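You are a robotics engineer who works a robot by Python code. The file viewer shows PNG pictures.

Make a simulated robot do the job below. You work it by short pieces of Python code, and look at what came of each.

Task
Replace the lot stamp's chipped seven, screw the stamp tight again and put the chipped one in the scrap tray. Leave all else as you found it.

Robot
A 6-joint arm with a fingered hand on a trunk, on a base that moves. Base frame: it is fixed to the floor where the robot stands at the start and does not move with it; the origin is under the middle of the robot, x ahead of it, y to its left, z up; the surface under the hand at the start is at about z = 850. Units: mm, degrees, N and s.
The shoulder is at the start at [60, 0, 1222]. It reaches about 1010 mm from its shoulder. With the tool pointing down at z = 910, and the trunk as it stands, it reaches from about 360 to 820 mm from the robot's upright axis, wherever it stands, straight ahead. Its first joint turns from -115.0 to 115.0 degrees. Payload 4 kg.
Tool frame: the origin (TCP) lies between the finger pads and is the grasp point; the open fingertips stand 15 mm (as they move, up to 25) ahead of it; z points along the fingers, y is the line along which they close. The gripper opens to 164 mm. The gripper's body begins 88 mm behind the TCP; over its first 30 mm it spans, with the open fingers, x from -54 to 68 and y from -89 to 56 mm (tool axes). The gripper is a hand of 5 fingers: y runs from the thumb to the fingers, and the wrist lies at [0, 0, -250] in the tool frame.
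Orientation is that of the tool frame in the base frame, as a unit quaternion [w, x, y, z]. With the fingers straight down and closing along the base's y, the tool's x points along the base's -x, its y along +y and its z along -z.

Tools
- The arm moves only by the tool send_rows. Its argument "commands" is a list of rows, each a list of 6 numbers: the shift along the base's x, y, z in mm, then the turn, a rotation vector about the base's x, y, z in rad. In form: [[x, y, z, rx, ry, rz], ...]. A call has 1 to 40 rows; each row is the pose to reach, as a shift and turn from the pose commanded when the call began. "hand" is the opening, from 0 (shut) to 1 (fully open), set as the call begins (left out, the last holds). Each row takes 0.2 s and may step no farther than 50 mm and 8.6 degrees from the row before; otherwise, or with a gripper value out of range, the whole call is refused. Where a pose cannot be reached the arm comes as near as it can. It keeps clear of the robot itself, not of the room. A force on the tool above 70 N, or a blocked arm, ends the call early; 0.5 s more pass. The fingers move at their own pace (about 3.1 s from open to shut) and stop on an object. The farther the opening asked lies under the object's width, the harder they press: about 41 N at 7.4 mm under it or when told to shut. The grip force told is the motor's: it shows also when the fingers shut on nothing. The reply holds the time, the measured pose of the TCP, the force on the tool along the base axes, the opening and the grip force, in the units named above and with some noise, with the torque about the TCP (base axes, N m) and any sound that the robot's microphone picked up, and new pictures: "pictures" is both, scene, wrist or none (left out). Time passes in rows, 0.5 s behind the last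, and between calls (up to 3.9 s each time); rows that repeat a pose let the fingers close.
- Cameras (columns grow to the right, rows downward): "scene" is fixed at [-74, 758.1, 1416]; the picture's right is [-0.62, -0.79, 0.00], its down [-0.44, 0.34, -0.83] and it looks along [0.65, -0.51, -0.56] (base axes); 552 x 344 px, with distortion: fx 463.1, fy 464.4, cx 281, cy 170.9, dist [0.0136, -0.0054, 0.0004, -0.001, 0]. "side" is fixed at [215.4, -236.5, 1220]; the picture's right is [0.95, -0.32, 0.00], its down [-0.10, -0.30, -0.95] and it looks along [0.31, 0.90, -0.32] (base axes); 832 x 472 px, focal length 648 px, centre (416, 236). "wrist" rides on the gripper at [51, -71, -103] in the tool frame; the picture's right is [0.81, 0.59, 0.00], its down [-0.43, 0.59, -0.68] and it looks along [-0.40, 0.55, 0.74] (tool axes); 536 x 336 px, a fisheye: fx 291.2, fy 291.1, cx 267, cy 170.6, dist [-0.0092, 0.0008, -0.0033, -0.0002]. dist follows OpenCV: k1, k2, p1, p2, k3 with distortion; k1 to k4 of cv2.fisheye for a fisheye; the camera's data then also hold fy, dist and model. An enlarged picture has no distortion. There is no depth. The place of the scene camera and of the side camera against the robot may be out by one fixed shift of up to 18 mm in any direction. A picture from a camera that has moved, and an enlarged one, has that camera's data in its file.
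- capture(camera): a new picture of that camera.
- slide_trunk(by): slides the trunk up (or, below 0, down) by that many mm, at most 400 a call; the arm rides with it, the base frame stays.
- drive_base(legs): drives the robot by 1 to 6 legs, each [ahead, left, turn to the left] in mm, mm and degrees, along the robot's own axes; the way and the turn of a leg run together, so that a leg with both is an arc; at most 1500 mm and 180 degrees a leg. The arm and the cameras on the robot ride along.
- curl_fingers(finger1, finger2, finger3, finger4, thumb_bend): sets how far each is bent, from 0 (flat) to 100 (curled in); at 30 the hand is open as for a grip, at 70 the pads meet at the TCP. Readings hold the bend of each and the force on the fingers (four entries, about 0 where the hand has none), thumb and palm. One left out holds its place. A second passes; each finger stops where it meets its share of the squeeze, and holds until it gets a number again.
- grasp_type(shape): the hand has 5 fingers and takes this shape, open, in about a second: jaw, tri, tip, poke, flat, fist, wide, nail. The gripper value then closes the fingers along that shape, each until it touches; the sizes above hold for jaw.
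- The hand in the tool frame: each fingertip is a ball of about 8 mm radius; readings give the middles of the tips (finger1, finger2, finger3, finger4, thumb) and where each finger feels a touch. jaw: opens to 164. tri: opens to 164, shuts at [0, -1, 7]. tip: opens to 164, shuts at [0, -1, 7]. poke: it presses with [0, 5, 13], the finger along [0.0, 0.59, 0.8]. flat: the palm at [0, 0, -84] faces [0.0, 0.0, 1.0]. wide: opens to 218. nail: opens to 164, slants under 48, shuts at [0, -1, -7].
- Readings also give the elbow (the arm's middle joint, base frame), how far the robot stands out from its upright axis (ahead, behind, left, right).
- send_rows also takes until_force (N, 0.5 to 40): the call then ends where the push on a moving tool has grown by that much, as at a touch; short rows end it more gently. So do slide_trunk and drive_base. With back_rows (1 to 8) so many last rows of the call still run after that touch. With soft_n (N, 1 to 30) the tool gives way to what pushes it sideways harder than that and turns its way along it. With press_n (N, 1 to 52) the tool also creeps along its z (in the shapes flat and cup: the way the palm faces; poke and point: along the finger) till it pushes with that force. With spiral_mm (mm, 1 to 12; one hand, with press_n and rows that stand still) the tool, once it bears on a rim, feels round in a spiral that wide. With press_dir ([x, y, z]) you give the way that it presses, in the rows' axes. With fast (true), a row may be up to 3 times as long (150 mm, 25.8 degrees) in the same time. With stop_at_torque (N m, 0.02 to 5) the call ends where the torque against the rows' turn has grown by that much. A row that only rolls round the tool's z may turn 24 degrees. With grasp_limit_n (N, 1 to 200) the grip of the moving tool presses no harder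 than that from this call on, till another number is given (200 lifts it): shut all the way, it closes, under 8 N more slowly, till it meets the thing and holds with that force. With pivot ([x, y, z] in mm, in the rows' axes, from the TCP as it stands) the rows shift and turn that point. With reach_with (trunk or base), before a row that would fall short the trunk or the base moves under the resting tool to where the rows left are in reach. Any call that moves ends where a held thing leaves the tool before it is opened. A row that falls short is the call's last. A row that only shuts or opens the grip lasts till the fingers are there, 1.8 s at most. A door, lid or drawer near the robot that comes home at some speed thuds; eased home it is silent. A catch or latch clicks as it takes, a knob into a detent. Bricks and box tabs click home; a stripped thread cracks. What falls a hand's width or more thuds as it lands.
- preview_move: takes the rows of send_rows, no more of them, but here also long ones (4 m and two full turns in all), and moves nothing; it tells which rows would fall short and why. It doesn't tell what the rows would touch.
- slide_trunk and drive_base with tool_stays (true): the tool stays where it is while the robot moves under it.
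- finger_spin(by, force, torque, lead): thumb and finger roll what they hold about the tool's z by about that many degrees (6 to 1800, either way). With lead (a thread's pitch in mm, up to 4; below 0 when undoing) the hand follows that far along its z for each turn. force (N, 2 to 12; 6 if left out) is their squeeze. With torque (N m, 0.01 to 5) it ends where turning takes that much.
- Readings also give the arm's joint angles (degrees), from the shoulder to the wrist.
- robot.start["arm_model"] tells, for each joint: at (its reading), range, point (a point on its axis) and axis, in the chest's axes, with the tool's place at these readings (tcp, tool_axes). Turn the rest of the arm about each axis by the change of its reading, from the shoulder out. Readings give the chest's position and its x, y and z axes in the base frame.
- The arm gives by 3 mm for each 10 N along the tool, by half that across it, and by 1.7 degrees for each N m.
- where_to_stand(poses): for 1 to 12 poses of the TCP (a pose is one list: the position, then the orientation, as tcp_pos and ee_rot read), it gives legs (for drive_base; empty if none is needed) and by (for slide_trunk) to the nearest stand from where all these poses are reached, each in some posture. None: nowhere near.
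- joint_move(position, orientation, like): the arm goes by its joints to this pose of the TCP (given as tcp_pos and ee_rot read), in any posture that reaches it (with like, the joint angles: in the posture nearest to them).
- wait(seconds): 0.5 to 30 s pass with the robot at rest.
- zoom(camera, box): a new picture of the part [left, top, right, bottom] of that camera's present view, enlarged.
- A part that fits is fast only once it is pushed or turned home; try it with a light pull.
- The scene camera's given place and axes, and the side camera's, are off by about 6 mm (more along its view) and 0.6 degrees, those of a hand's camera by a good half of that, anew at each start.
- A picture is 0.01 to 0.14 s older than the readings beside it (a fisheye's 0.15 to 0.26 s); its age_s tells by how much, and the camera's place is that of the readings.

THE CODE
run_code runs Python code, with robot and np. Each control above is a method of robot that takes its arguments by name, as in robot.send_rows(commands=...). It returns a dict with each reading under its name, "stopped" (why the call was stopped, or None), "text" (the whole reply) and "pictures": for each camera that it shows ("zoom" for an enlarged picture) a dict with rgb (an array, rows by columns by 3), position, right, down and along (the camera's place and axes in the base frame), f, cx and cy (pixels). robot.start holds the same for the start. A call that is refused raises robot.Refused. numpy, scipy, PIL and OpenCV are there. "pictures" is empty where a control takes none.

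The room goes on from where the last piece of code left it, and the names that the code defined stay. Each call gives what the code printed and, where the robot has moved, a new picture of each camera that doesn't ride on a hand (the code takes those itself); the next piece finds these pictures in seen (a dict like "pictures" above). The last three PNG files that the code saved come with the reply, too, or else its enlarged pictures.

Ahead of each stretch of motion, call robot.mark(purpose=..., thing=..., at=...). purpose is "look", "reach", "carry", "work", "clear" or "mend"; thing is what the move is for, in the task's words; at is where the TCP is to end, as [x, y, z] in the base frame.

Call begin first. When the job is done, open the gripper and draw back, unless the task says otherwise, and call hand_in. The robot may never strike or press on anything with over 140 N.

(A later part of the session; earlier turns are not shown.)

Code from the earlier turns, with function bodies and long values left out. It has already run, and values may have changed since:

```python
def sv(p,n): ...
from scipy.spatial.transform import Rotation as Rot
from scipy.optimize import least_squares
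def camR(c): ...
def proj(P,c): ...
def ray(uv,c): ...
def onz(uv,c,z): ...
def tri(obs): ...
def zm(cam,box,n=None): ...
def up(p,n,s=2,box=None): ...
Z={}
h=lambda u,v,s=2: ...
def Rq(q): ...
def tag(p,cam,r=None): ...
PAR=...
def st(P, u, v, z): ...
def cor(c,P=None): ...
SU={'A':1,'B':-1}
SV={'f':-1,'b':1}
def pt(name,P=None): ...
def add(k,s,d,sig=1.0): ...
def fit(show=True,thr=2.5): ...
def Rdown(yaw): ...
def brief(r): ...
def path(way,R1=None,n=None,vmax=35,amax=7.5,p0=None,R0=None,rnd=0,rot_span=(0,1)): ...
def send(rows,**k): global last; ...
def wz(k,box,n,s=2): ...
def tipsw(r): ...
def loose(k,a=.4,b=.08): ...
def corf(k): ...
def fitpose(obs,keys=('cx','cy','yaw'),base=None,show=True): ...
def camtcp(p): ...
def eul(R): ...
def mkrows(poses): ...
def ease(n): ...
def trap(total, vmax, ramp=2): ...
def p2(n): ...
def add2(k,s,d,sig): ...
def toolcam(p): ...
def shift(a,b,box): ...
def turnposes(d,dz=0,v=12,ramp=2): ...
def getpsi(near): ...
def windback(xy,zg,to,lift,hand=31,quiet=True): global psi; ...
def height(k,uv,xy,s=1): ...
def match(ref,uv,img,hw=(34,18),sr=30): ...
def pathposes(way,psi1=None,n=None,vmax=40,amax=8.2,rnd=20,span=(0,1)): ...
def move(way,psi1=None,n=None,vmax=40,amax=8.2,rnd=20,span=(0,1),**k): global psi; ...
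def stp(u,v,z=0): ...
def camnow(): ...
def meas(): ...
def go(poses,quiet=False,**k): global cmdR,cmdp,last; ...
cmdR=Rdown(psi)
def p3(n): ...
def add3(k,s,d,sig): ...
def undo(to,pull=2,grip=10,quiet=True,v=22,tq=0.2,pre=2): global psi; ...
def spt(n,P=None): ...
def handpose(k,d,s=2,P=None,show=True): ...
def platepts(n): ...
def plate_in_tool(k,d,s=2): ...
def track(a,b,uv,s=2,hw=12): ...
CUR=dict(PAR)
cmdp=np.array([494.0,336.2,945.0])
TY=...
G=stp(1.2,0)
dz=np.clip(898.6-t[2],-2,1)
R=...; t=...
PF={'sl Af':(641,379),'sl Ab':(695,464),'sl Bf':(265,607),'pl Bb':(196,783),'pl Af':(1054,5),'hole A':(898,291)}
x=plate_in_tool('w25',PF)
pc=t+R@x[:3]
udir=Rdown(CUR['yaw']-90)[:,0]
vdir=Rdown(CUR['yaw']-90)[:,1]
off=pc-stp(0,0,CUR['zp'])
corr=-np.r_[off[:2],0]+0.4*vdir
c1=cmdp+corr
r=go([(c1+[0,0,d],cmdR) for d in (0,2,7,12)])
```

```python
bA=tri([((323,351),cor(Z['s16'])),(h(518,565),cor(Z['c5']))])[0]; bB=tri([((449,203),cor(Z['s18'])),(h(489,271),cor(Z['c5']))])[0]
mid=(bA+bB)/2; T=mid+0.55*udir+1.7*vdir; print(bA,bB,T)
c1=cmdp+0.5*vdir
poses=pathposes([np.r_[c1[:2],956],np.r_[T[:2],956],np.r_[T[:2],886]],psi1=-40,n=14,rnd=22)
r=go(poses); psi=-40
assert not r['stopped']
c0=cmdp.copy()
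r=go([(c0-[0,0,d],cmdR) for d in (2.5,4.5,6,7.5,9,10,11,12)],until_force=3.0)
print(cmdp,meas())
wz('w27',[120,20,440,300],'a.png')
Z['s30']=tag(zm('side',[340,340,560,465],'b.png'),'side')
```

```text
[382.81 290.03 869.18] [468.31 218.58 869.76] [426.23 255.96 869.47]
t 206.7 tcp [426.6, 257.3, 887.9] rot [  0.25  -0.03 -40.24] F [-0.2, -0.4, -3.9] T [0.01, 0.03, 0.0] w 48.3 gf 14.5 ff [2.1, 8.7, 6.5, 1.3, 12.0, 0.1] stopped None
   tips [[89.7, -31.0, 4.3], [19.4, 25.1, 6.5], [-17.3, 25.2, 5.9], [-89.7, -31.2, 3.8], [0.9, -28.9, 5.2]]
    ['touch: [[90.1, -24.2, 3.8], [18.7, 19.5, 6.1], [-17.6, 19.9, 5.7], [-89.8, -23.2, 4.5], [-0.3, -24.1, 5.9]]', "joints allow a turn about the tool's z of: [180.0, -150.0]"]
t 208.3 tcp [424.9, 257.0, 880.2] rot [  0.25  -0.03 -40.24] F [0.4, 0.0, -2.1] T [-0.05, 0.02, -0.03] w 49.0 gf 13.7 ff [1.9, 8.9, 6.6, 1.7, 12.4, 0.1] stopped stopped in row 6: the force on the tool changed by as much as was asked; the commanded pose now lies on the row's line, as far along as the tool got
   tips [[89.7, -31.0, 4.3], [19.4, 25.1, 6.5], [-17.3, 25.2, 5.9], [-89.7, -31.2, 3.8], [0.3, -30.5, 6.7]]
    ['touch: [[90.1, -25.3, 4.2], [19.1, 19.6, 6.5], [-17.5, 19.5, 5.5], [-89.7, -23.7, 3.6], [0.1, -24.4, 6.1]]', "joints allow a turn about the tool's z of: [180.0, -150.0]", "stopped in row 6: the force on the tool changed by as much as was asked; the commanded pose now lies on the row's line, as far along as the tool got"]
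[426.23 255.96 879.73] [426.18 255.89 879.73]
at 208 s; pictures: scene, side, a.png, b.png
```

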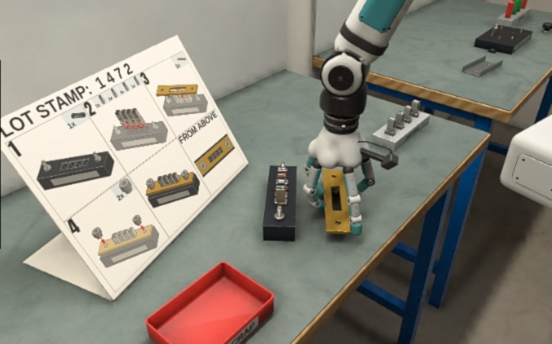

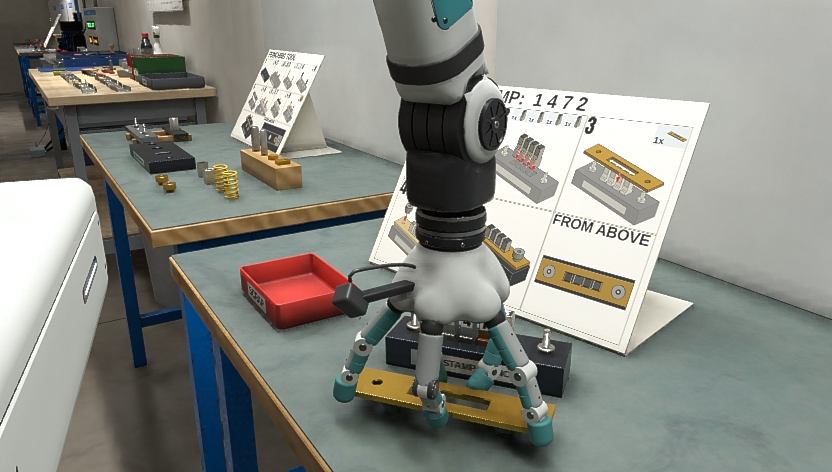

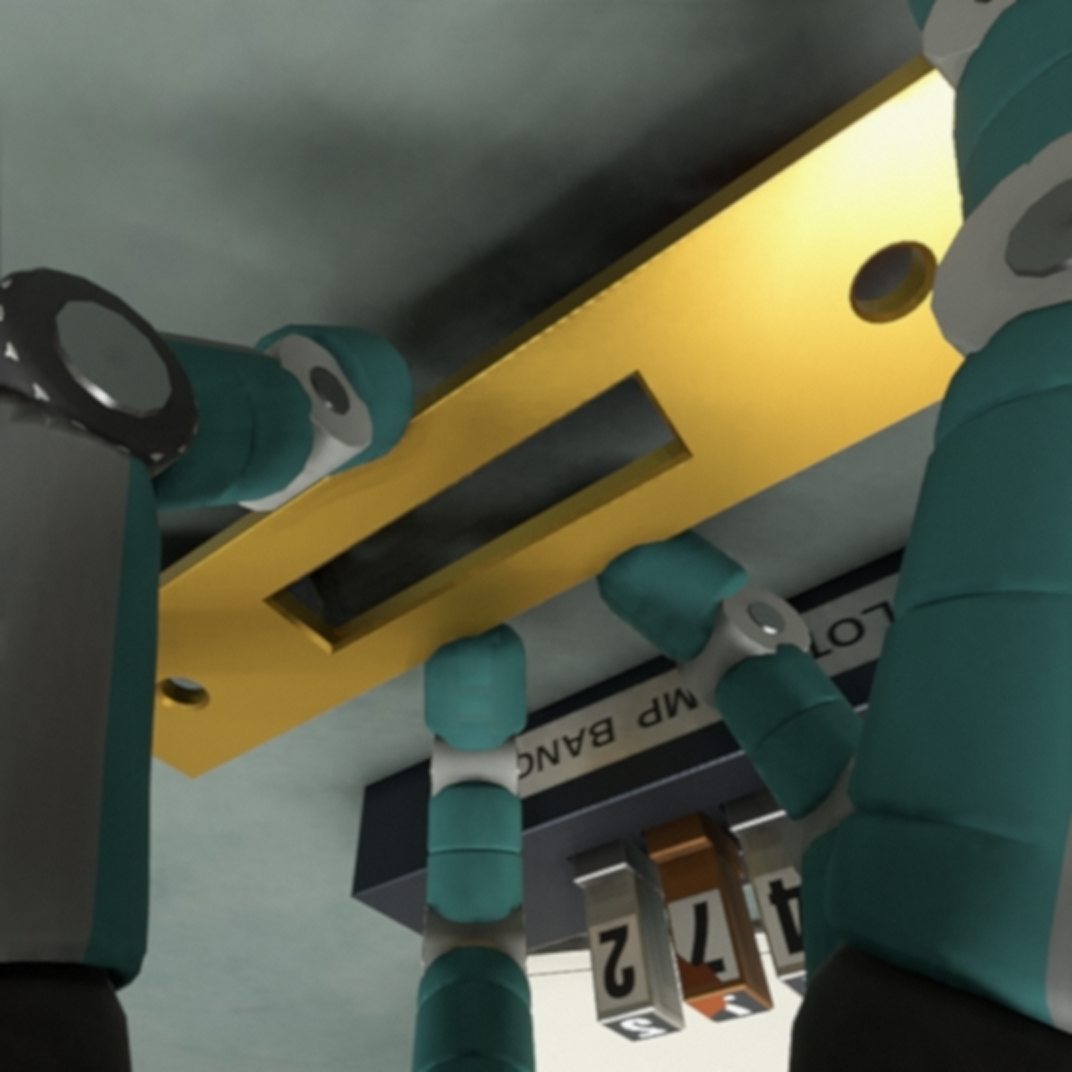

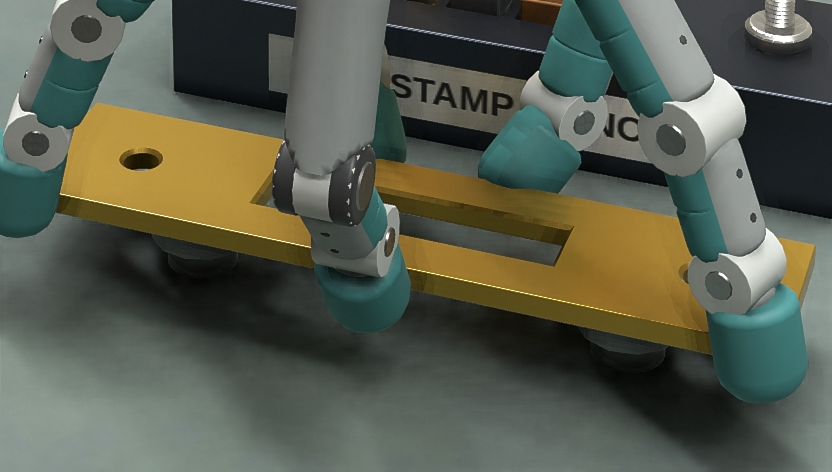

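```python
plate_bench_cmd=cmdp.copy()
robot.mark(purpose='clear',thing='plate',at=[float(cmdp[0]),float(cmdp[1]),915.])
c0=cmdp.copy()
r=go([(c0+[0,0,d],cmdR) for d in (-0.6,-0.6,1,10,25)],hand=66/164,quiet=True)
G7=stp(-0.5*CUR['pit'],1.8)
robot.mark(purpose='reach',thing='chipped seven',at=[float(G7[0]),float(G7[1]),922.])
poses=pathposes([np.r_[cmdp[:2]*.8+.2*G7[:2],952],np.r_[G7[:2],952],np.r_[G7[:2],939]],psi1=CUR['yaw']-90,n=8,rnd=25)
r=go(poses+[poses[-1]],hand=27/164); psi=CUR['yaw']-90
wz('w28',[150,20,400,260],'a.png')
Z['s31']=tag(zm('side',[378,270,578,395],'b.png'),'side')
Z['s32']=tag(zm('side',[340,340,560,465],'c.png'),'side')
```

```text
t 212.9 tcp [497.8, 329.5, 939.3] rot [  0.11   0.04 -40.13] F [0.5, -1.0, 0.5] T [0.02, -0.04, -0.01] w 26.4 gf 0.0 ff [0.0, 0.0, 0.0, 0.0, 0.0, 0.0] stopped None
   tips [[110.4, -36.4, -8.0], [12.4, 16.1, 5.9], [-13.3, 17.2, 5.6], [-112.9, -37.0, -11.3], [-0.7, -21.5, 7.1]]
    ["joints allow a turn about the tool's z of: [180.0, -160.0]"]
at 213 s; pictures: scene, side, a.png, b.png, c.png
```

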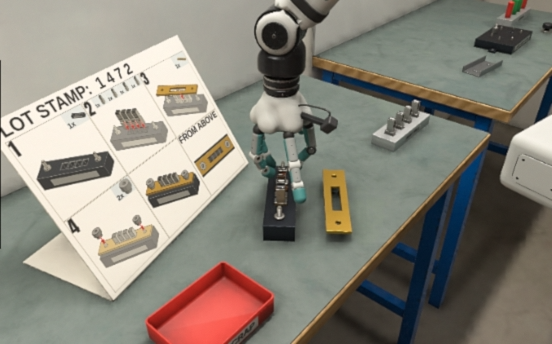

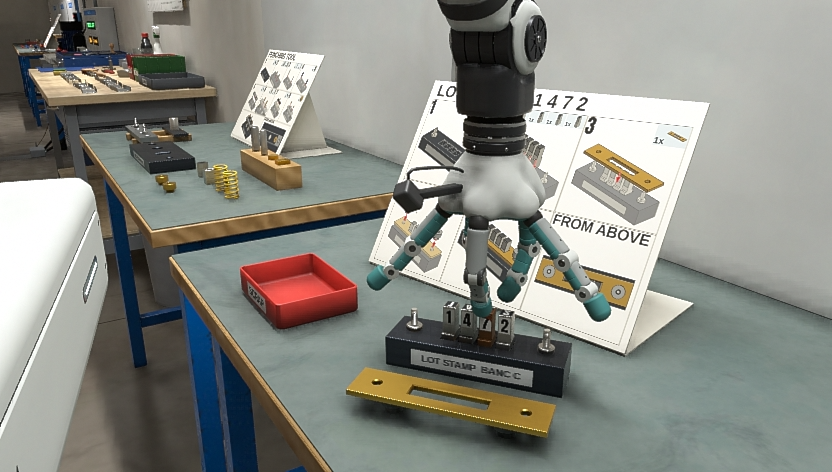

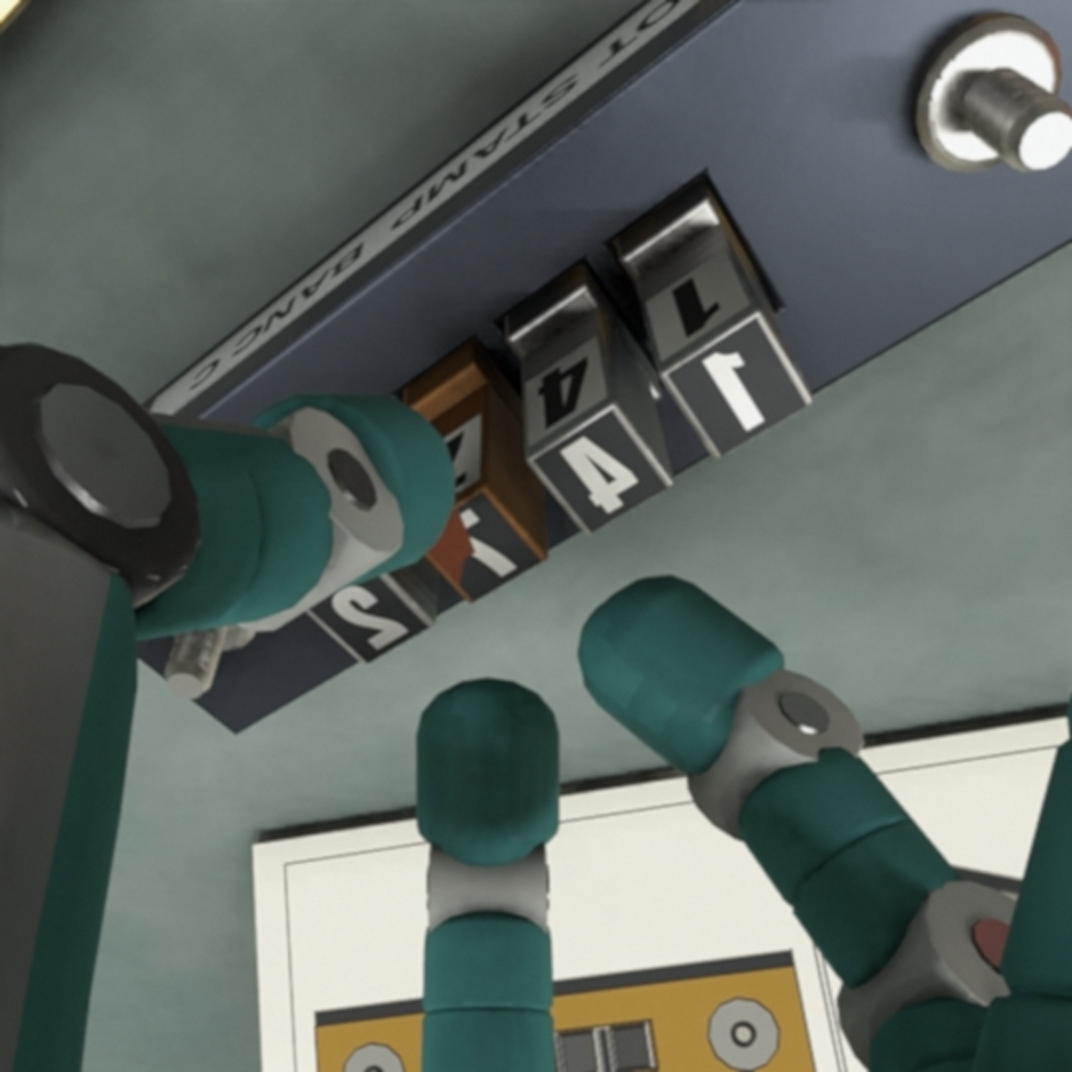

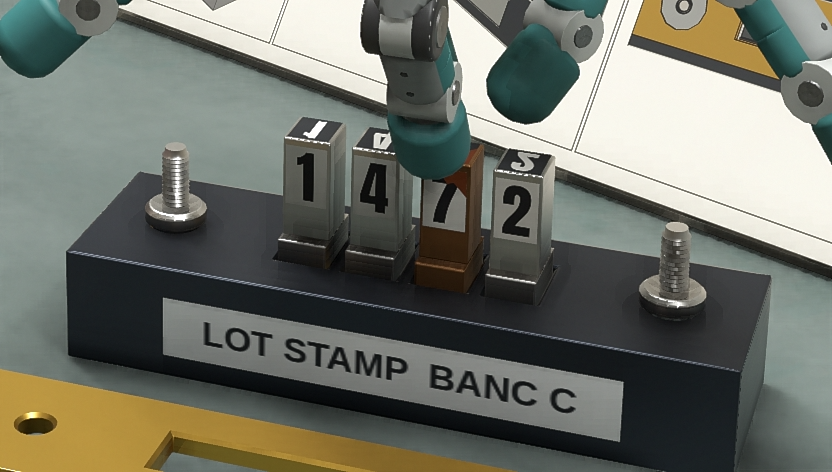

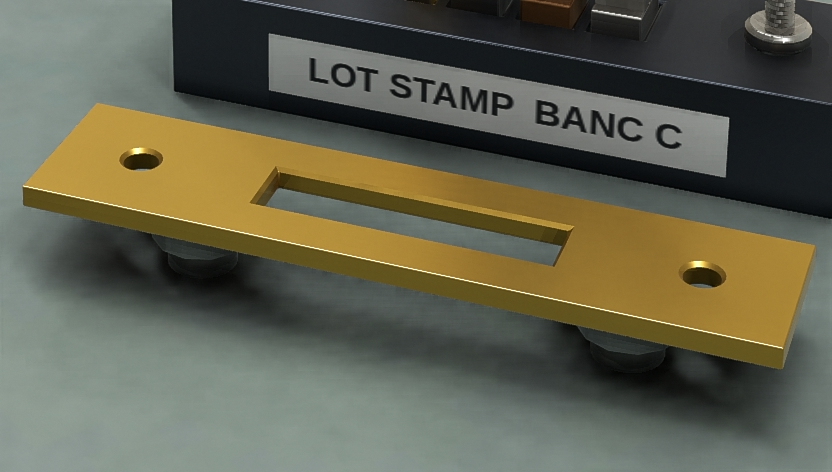

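```python
t,R=handpose('w28',{'t1 Af':(760,312),'t1 Ab':(812,402),'t1 Bb':(719,458),'t1 Bf':(661,373),'t4 Af':(615,402),'t4 Ab':(674,483),'t4 Bb':(591,533),'t4 Bf':(527,459),'t7 Ab':(548,556),'t7 Bb':(472,603),'t2 Ab':(435,622),'t2 Bb':(367,663),'stud A':(1046,140),'stud B':(186,684),'ba Bb':(238,735)})
err=t-cmdp; print('err',err,G7)
tgt=np.r_[G7[:2],921.6]-err
poses=[(cmdp+(tgt-cmdp)*np.array([min(1,2.5*s),min(1,2.5*s),s]),cmdR) for s in ease(4)]
r=go(poses)
assert not r['stopped'] and np.linalg.norm(r['wrist_force'])<3
r=go([(cmdp.copy(),cmdR)]*4,hand=0,grasp_limit_n=7)
wz('w29',[150,20,400,260],'a.png')
Z['s33']=tag(zm('side',[420,280,559,359],'b.png'),'side')
```

```text
hand [499.08 328.07 939.85] [  0.09   0.05 -40.13] read [498.37 328.8  940.36] [  0.12  -0.01 -40.08] cmd [499.71 328.15 939.  ] rms 0.62
err [-0.64 -0.08  0.85] [499.71 328.15 850.02]
t 214.1 tcp [500.0, 329.3, 921.3] rot [  0.15  -0.07 -40.24] F [-0.8, 0.3, 0.4] T [0.01, -0.01, 0.0] w 26.8 gf 0.1 ff [0.0, 0.1, 0.0, 0.0, 0.0, 0.0] stopped None
   tips [[109.3, -35.6, -8.8], [12.2, 16.6, 6.7], [-13.3, 17.2, 5.6], [-112.9, -37.0, -11.3], [-0.7, -21.5, 7.1]]
    ["joints allow a turn about the tool's z of: [180.0, -160.0]"]
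t 216.2 tcp [499.9, 329.6, 920.9] rot [  0.15  -0.07 -40.24] F [-0.1, 0.2, 0.2] T [0.0, 0.02, 0.03] w 13.1 gf 6.7 ff [0.0, 3.8, 3.5, 0.1, 7.0, 0.0] stopped None
   tips [[99.7, -33.3, -0.3], [8.0, 12.7, 6.4], [-9.1, 11.0, 5.8], [-93.2, -29.0, 3.3], [-0.6, -13.8, 6.8]]
    ['mean force: [-0.09, -0.12, 0.21]', 'touch: [-, [7.0, 7.1, 6.1], [-7.3, 7.0, 5.8], -, [-0.7, -8.3, 6.9]]', "joints allow a turn about the tool's z of: [180.0, -160.0]"]
at 216 s; pictures: scene, side, a.png, b.png
```

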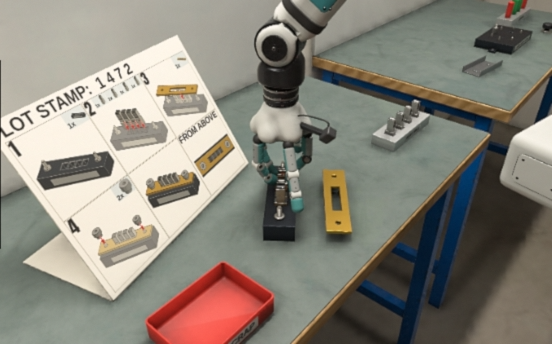

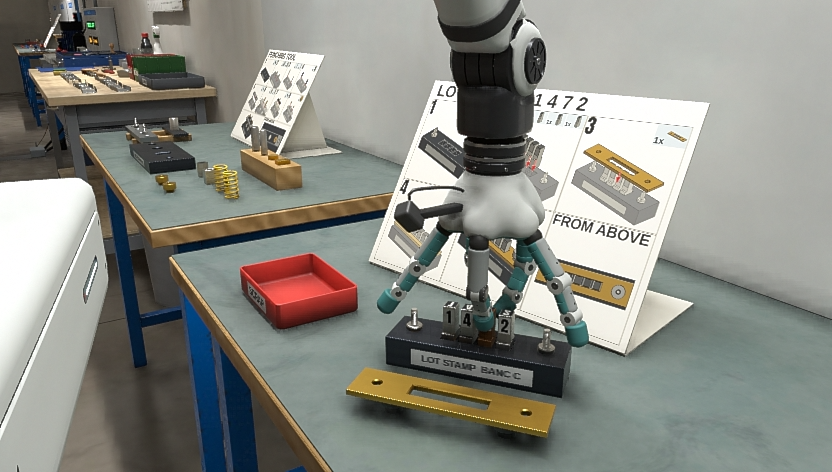

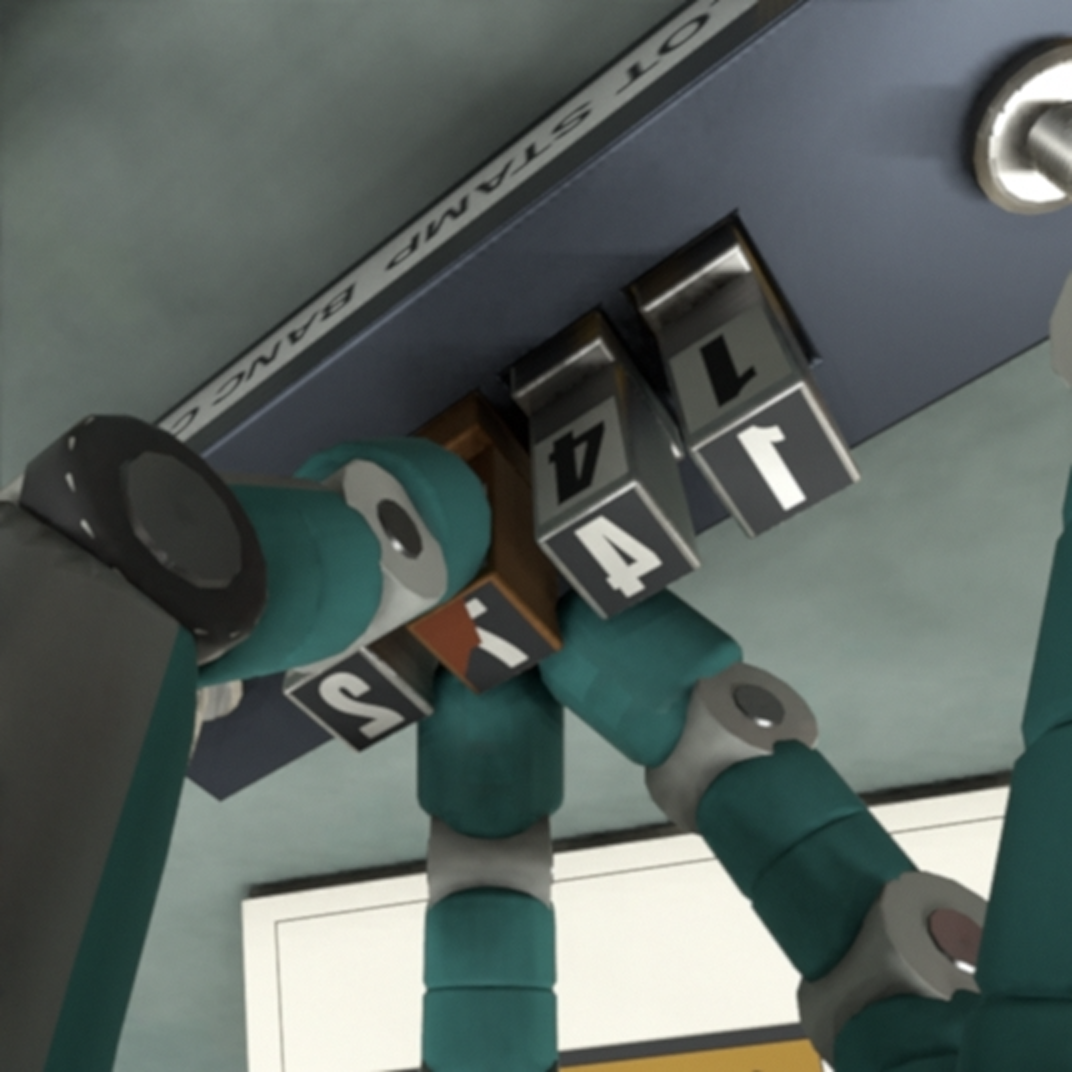

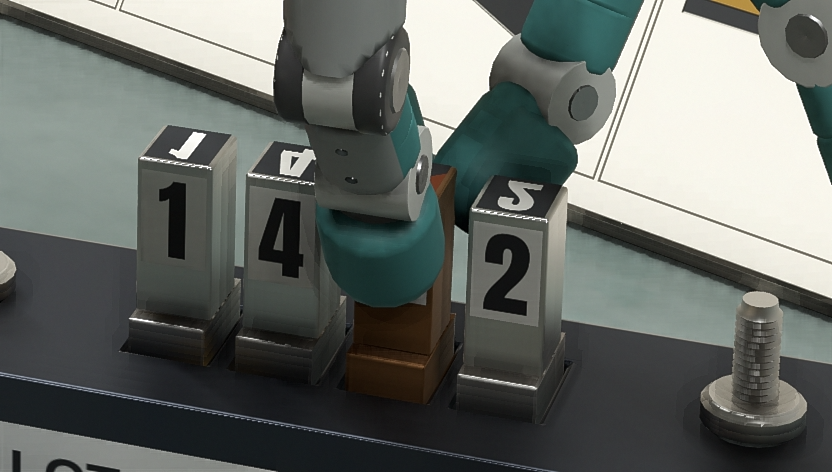

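```python
seat_cmd=cmdp.copy()
TRAY=np.array([341.,578.])
robot.mark(purpose='carry',thing='chipped seven to the scrap tray',at=[341.,578.,908.])
c0=cmdp.copy()
r=go([(c0+[0,0,d],cmdR) for d in (2,6,12,20,30,40,48,52)])
wz('w30',[150,20,400,260],'a.png')
Z['s34']=tag(zm('side',[415,245,565,365],'b.png'),'side')
Z['s35']=tag(zm('side',[225,240,375,335],'c.png'),'side')
```

```text
t 218.2 tcp [499.5, 329.4, 972.0] rot [  0.15  -0.07 -40.24] F [-0.6, 0.1, -1.7] T [0.01, -0.01, -0.01] w 12.5 gf 7.0 ff [0.2, 4.0, 3.4, 0.1, 7.0, 0.0] stopped None
   tips [[99.7, -33.3, -0.3], [9.6, 11.8, 6.8], [-9.1, 11.0, 5.8], [-88.7, -29.2, 4.5], [-0.6, -13.8, 6.8]]
    ['touch: [-, [6.5, 5.7, 6.7], [-7.2, 7.5, 7.1], -, [0.4, -8.3, 6.6]]', "joints allow a turn about the tool's z of: [180.0, -160.0]"]
at 218 s; pictures: scene, side, a.png, b.png, c.png
```

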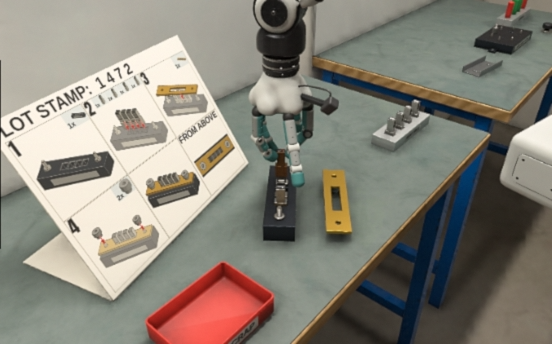

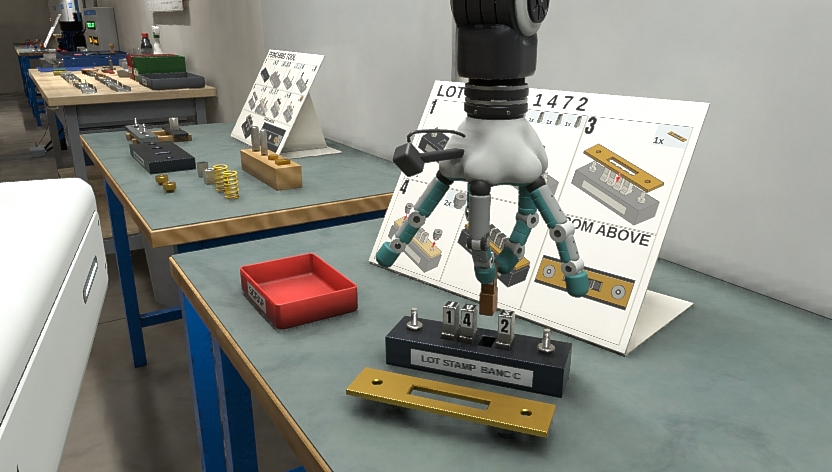

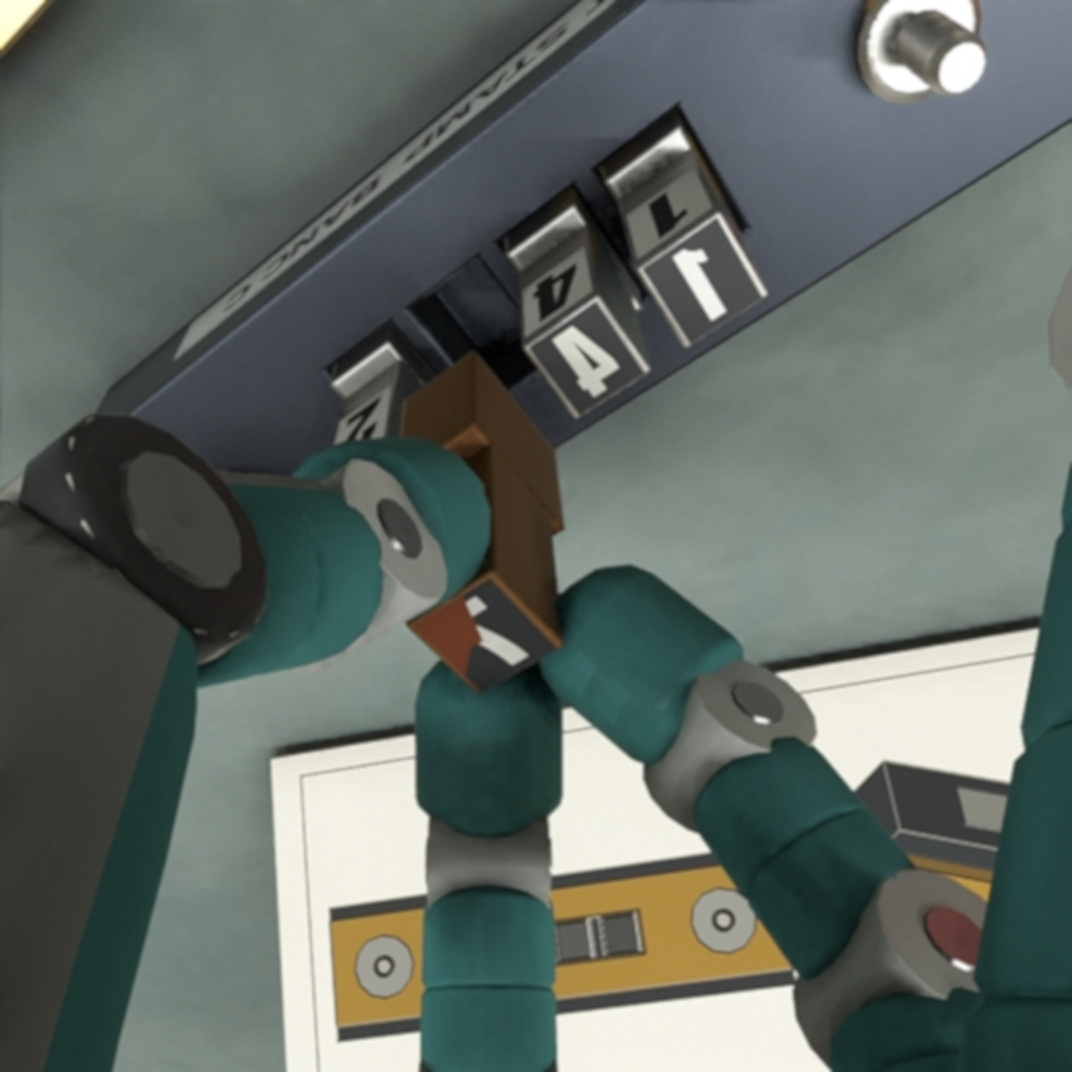

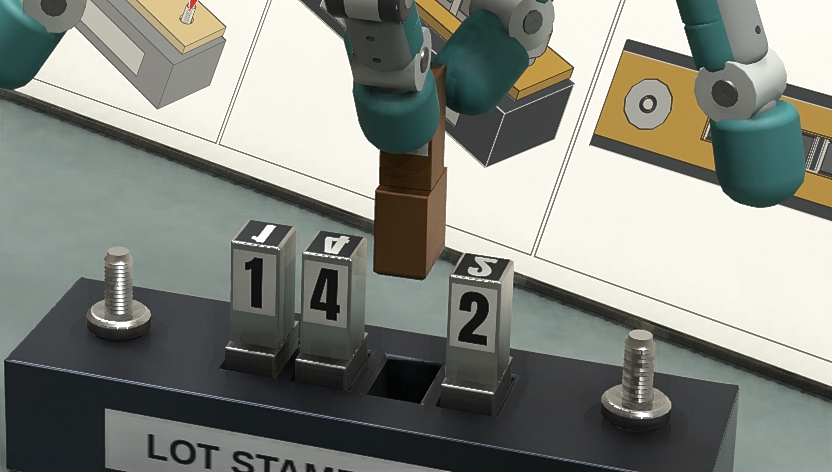

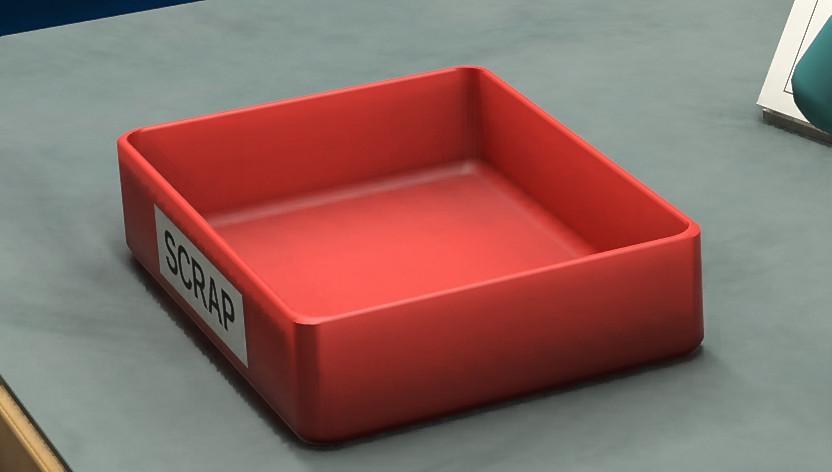

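```python
c=cor(Z['s35']); b=onz((315,445),c,850); H=height('s35',(308,322),b[:2])[0]; b2=onz((703,345),c,850); H2=height('s35',(700,230),b2[:2])[0]
cs=np.array([onz(u,c,(H+H2)/2) for u in[(302,324),(701,230),(478,66),(118,136)]]); print(H,H2,cs,cs.mean(0))
TRAY=cs.mean(0)[:2]
r=move([cmdp+[0,0,16],np.r_[TRAY,975],np.r_[TRAY,916]],psi1=-77.5,vmax=45,rnd=45,span=(.1,.95))
assert not r['stopped']
c0=cmdp.copy()
r=go([(c0-[0,0,d],cmdR) for d in (3,6,8,10,11.5,13,14.5,16)],until_force=2.0)
print(cmdp)
Z['s36']=tag(zm('side',[225,225,375,335],'c.png'),'side')
```

```text
882.9 882.58 [[300.63 495.74 882.74]
 [405.89 520.15 882.74]
 [374.3  662.92 882.74]
 [269.13 639.83 882.74]] [337.48 579.66 882.74]
t 221.1 tcp [334.7, 582.3, 915.6] rot [  0.23  -0.11 -77.25] F [-0.9, 0.1, -0.2] T [-0.04, 0.02, 0.01] w 13.2 gf 7.3 ff [0.0, 4.6, 3.5, 0.0, 7.7, 0.0] stopped None
   tips [[99.7, -33.3, -0.3], [9.4, 11.8, 6.5], [-9.1, 11.0, 5.8], [-88.7, -29.2, 4.5], [-0.6, -13.8, 6.8]]
    ['touch: [-, [7.3, 6.7, 6.5], [-6.4, 6.3, 5.8], -, [-0.5, -9.7, 6.8]]', "joints allow a turn about the tool's z of: [120.0, -220.0]"]
t 222.7 tcp [337.4, 579.8, 907.7] rot [  0.23  -0.11 -77.25] F [-0.5, -0.9, 0.8] T [0.04, -0.01, 0.03] w 13.3 gf 7.0 ff [0.0, 4.6, 3.9, 0.0, 8.0, 0.0] stopped stopped in row 5: the force on the tool changed by as much as was asked; the commanded pose now lies on the row's line, as far along as the tool got
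   tips [[99.7, -33.3, -0.3], [9.4, 11.8, 6.5], [-9.1, 11.0, 5.8], [-88.7, -29.2, 4.5], [-0.6, -13.8, 6.8]]
    ['touch: [-, [8.2, 6.5, 5.8], [-5.2, 6.0, 6.4], -, [0.5, -8.7, 7.0]]', "joints allow a turn about the tool's z of: [120.0, -220.0]", "stopped in row 5: the force on the tool changed by as much as was asked; the commanded pose now lies on the row's line, as far along as the tool got"]
[337.48 579.66 908.4 ]
at 223 s; pictures: scene, side, c.png
```

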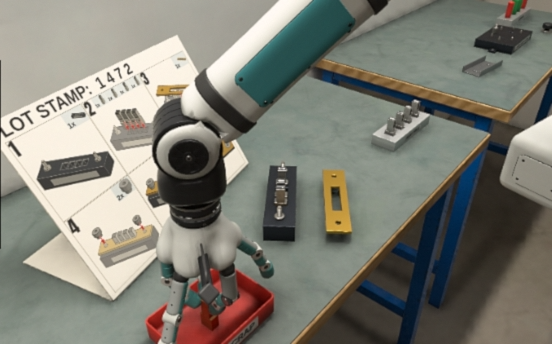

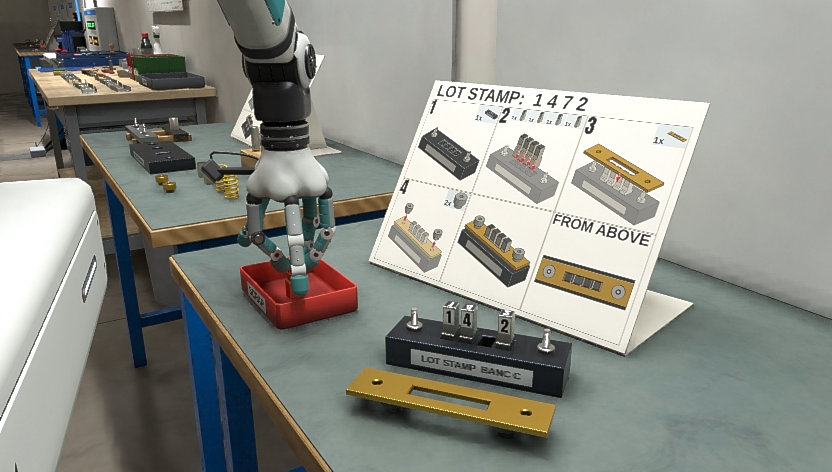

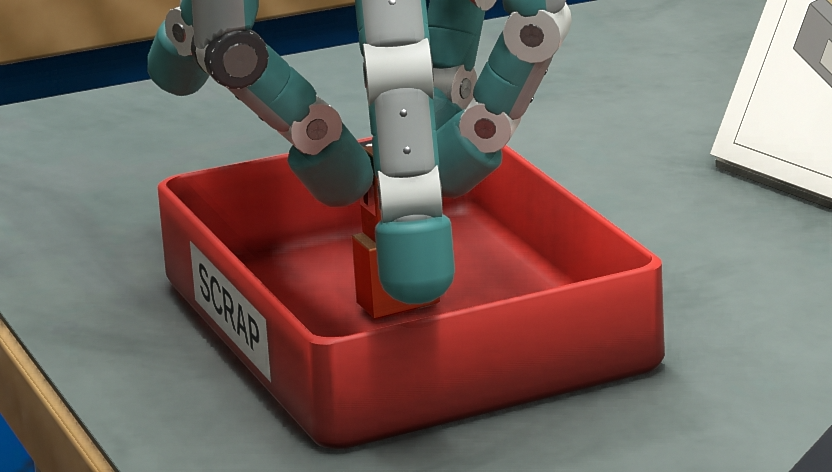

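```python
c=cor(Z['c2'])
b1=onz(h(134,615),c,850); H1=height('c2',(149,504),b1[:2],2); b2=onz(h(820,385),c,850); H2=height('c2',(841,272),b2[:2],2); print(b1,H1,b2,H2)
HR=(H1[0]+H2[0])/2
k1,k2,k3=[onz(h(*u),c,HR) for u in[(149,504),(424,603),(841,272)]]; d=k2-k3; print(k1,k2,k3,np.degrees(np.arctan2(-d[0],d[1])),np.linalg.norm(d),np.linalg.norm(k1-k2))
ctr=(k1+k3)/2; ur=d/np.linalg.norm(d)
for z in(915,919,923):
    q=np.array([onz(h(*u),c,z) for u in[(385,318),(484,245),(581,176),(672,108)]]); print(z,q.mean(0)-ctr,q[1])
```

```text
[552.67  15.78 850.  ] (np.float64(875.06), array([-0.65, -0.08])) [ 530.17 -170.32  850.  ] (np.float64(876.57), array([0.62, 0.12]))
[551.58  16.7  875.82] [493.27   4.1  875.82] [ 531.26 -171.54  875.82] 12.203368375105288 179.70370755929602 59.657229128371526
915 [-0.09  0.97 39.18] [537.07 -56.59 915.  ]
919 [-5.07  7.85 43.18] [532.13 -49.88 919.  ]
923 [-10.04  14.72  47.18] [527.19 -43.17 923.  ]
at 223 s; pictures: none, as the robot has not moved
```

```python
robot.mark(purpose='clear',thing='chipped seven',at=[float(cmdp[0]),float(cmdp[1]),935.])
c0=cmdp.copy()
r=go([(c0+[0,0,d],cmdR) for d in (0,2,12,28)],hand=30/164,quiet=True)
N7=np.array([539.5,-57.5])
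robot.mark(purpose='reach',thing='new seven',at=[539.5,-57.5,917.])
poses=pathposes([np.r_[cmdp[:2]*.92+.08*N7,975],np.r_[cmdp[:2]*.06+.94*N7,975],np.r_[N7,942]],psi1=-77.7,vmax=48,rnd=40)
print(robot.preview_move(commands=mkrows(poses))['text'][:200])
r=go(poses+[poses[-1]]); psi=-77.7
wz('w31',[150,0,420,270],'a.png')
Z['c8']=tag(zm('scene',[355,80,447,155]),'scene'); up(Z['c8'],'b.png')
```

```text
every row is in reach
fingertips at the last pose, as now bent (base frame): [[480.0, 45.0, 951.0], [554.0, -39.0, 935.0], [560.0, -66.0, 936.0], [528.0, -174.0, 952.0], [516.0, -61.0, 935.0]]
t 230.0 tcp [538.1, -55.4, 941.3] rot [  0.27   0.22 -77.66] F [-0.1, -0.4, 0.3] T [0.01, 0.0, 0.0] w 30.6 gf 0.1 ff [0.0, 0.0, 0.0, 0.1, 0.1, 0.0] stopped None
   tips [[111.8, -35.7, -9.8], [13.9, 18.8, 7.6], [-14.0, 18.9, 5.3], [-113.6, -36.5, -10.9], [0.1, -23.0, 5.9]]
    ["joints allow a turn about the tool's z of: [190.0, -150.0]"]
at 230 s; pictures: scene, side, a.png, b.png
```

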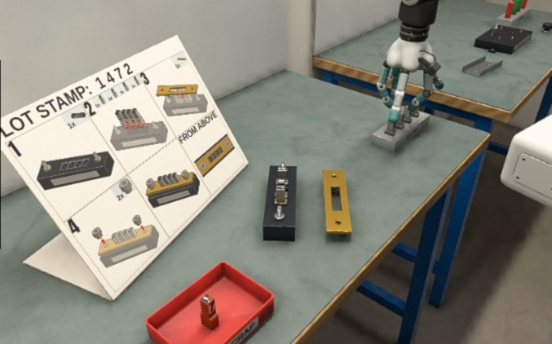

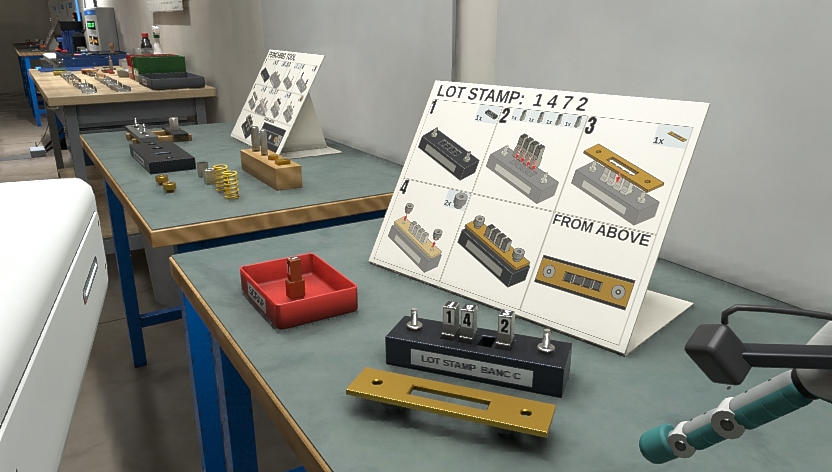

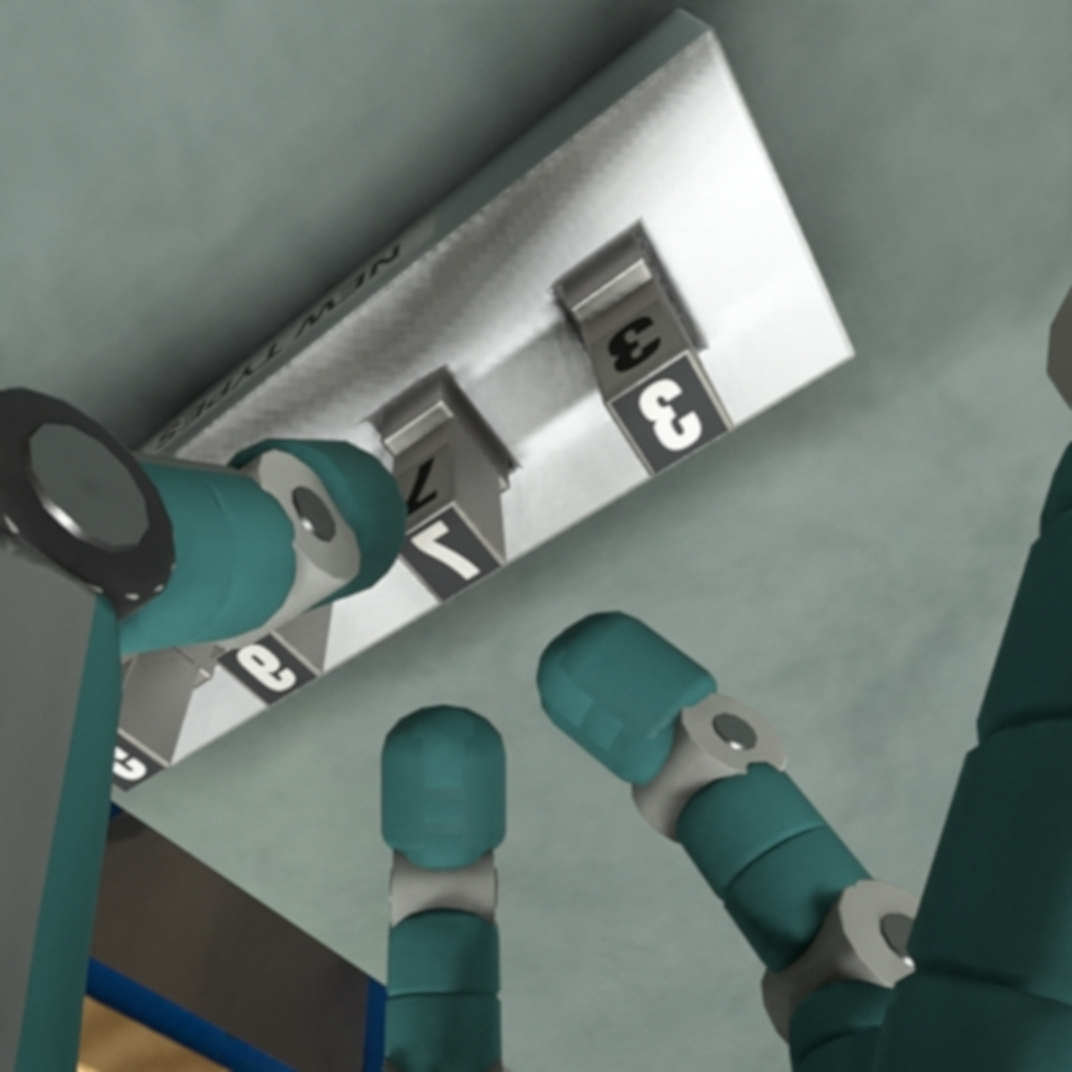

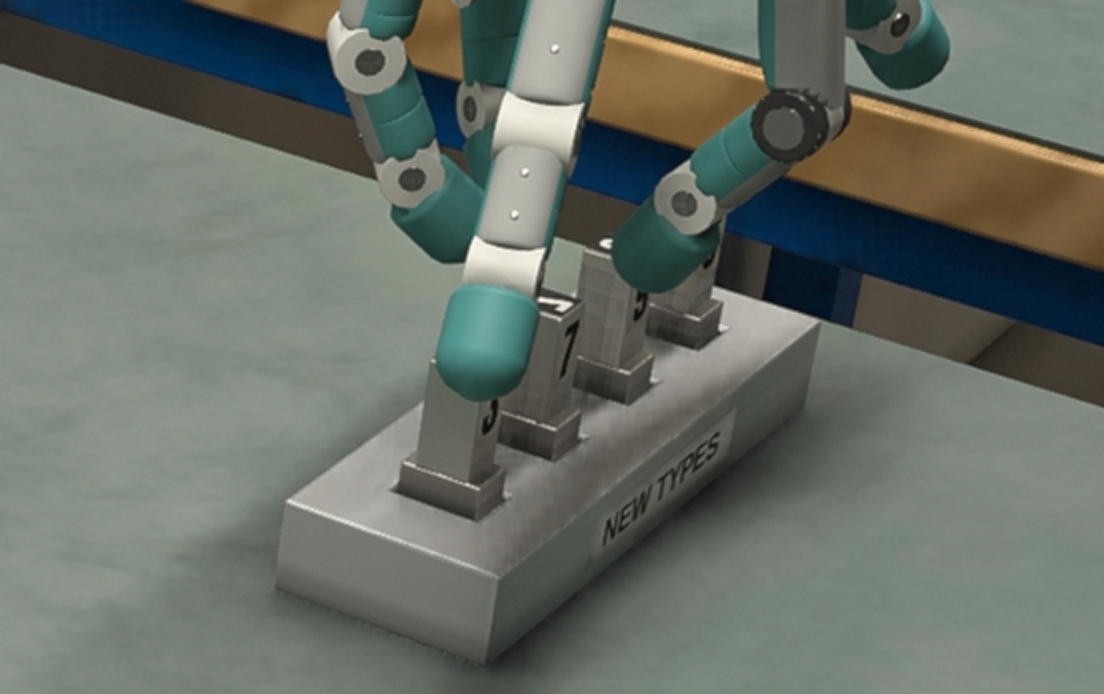

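```python
RK=dict(cx=541,cy=-77,yaw=12.3,z0=850,zt=64,pit=41,H=26,L=90,W=30)
def rp(n,Q):
    w=n.split(); su,sv_=SU[w[1][0]],SV[w[1][1]]
    if w[0]=='r': return st(Q,su*Q['L'],sv_*Q['W'],0 if len(w)>2 else Q['H'])
    i={'3':1.5,'7':.5,'9':-.5,'5':-1.5}[w[0]]
    return st(Q,i*Q['pit']+su*PAR['tu'],sv_*PAR['tv'],Q['zt'])
ow={'3 Af':(690,349),'3 Ab':(735,425),'3 Bb':(654,475),'3 Bf':(607,402),'7 Af':(452,502),'7 Ab':(506,562),'7 Bb':(443,603),'9 Ab':(322,673),'9 Bb':(270,705),'5 Ab':(168,765),'r Af':(712,29),'r Af b':(681,9),'r Ab':(855,354)}
oc={'3 Ab':(335,321),'3 Af':(400,343),'3 Bf':(436,317),'3 Bb':(370,296),'7 Ab':(438,248),'7 Af':(501,270),'7 Bf':(535,245),'7 Bb':(469,225),'9 Ab':(538,177),'9 Af':(599,199),'9 Bf':(631,174),'5 Af':(692,130),'5 Bf':(722,108),'5 Ab':(626,111),'r Ab':(149,504),'r Ab b':(134,615),'r Af':(424,603),'r Bf':(841,272),'r Bf b':(820,385)}
ks=['cx','cy','yaw','zt','pit','H','L','W']; tc=toolcam(Z['w31']); t0,R0=camtcp(Z['w31']); cc=cor(Z['c2'])
def res(x):
    Q=dict(RK); Q.update(zip(ks,x)); R=Rot.from_euler('z',x[11],degrees=True).as_matrix()@R0
    a=proj((np.array([rp(n,Q) for n in ow])-x[8:11])@R,tc)-np.array([h(*u) for u in ow.values()])
    b=proj([rp(n,Q) for n in oc],cc)-np.array([h(*u) for u in oc.values()])
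    return np.r_[a.ravel(),b.ravel(),(x[8:11]-t0)/[4,4,1.5],x[11]/.5]
o=least_squares(res,[RK[k] for k in ks]+list(t0)+[0]); RK.update(zip(ks,o.x)); print(RK,o.x[8:],t0,np.sqrt(np.mean(o.fun**2)))
R=Rot.from_euler('z',o.x[11],degrees=True).as_matrix()@R0; top7=st(RK,.5*RK['pit'],0,RK['zt']); in_tool=R.T@(top7-o.x[8:11]); print('top in tool',in_tool,'yaw diff',RK['yaw']-90-eul(R)[2])
def type_in_tool(k,d,s=2):
    tc=toolcam(Z[k]); return d
print('old grip: top corners in tool at z=1.5',[onz(h(*u),toolcam(Z['w29']),1.5) for u in[(494,575),(563,645),(480,692),(409,625)]])
```

```text
{'cx': np.float64(541.6375876089115), 'cy': np.float64(-77.55057613361957), 'yaw': np.float64(12.148735967099226), 'z0': 850, 'zt': np.float64(64.23269559151817), 'pit': np.float64(40.33561134109249), 'H': np.float64(25.705188273522868), 'L': np.float64(89.92839562092784), 'W': np.float64(29.80203161484317)} [538.76 -59.6  940.6   -0.11] [538.44 -57.43 940.39] 0.6365639612859476
top in tool [ 1.94 -1.05 26.37] yaw diff -0.046567435068141094
old grip: top corners in tool at z=1.5 [array([ 6.55, -7.28,  1.5 ]), array([7.12, 6.83, 1.5 ]), array([-6.32,  7.13,  1.5 ]), array([-6.64, -7.32,  1.5 ])]
at 230 s; pictures: none, as the robot has not moved
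```

```python
tgt=cmdp+cmdR@(in_tool-np.array([0,-0.8,1.5])); print(tgt)
poses=[(cmdp+(tgt-cmdp)*np.array([min(1,2.5*s),min(1,2.5*s),s]),cmdR) for s in ease(5)]
r=go(poses)
assert not r['stopped'] and np.linalg.norm(r['wrist_force'])<3
r=go([(cmdp.copy(),cmdR)]*4,hand=0,grasp_limit_n=8)
wz('w32',[150,20,400,260],'a.png')
```

```text
[538.85 -55.66 917.13]
t 231.5 tcp [539.4, -55.0, 917.5] rot [  0.27   0.22 -77.66] F [-0.3, 0.6, 0.2] T [0.04, 0.01, -0.01] w 30.6 gf 0.0 ff [0.0, 0.0, 0.1, 0.0, 0.0, 0.0] stopped None
   tips [[111.8, -35.7, -9.8], [13.9, 18.8, 7.6], [-14.0, 18.9, 5.3], [-113.6, -36.5, -10.9], [0.1, -23.0, 5.9]]
    ["joints allow a turn about the tool's z of: [190.0, -150.0]"]
t 233.8 tcp [539.5, -54.9, 917.1] rot [  0.27   0.22 -77.66] F [0.5, 0.5, 0.2] T [-0.01, 0.0, 0.04] w 14.6 gf 7.2 ff [0.0, 3.5, 3.1, 0.0, 6.1, 0.0] stopped None
   tips [[93.5, -30.8, 3.4], [7.6, 10.5, 6.2], [-8.1, 10.6, 6.2], [-98.0, -32.4, 1.0], [-0.1, -15.4, 5.8]]
    ['mean force: [-0.09, 0.2, 0.22]', 'touch: [-, [6.7, 5.0, 7.0], [-4.9, 5.0, 5.2], -, [1.8, -9.8, 5.9]]', "joints allow a turn about the tool's z of: [190.0, -150.0]"]
at 234 s; pictures: scene, side, a.png
```

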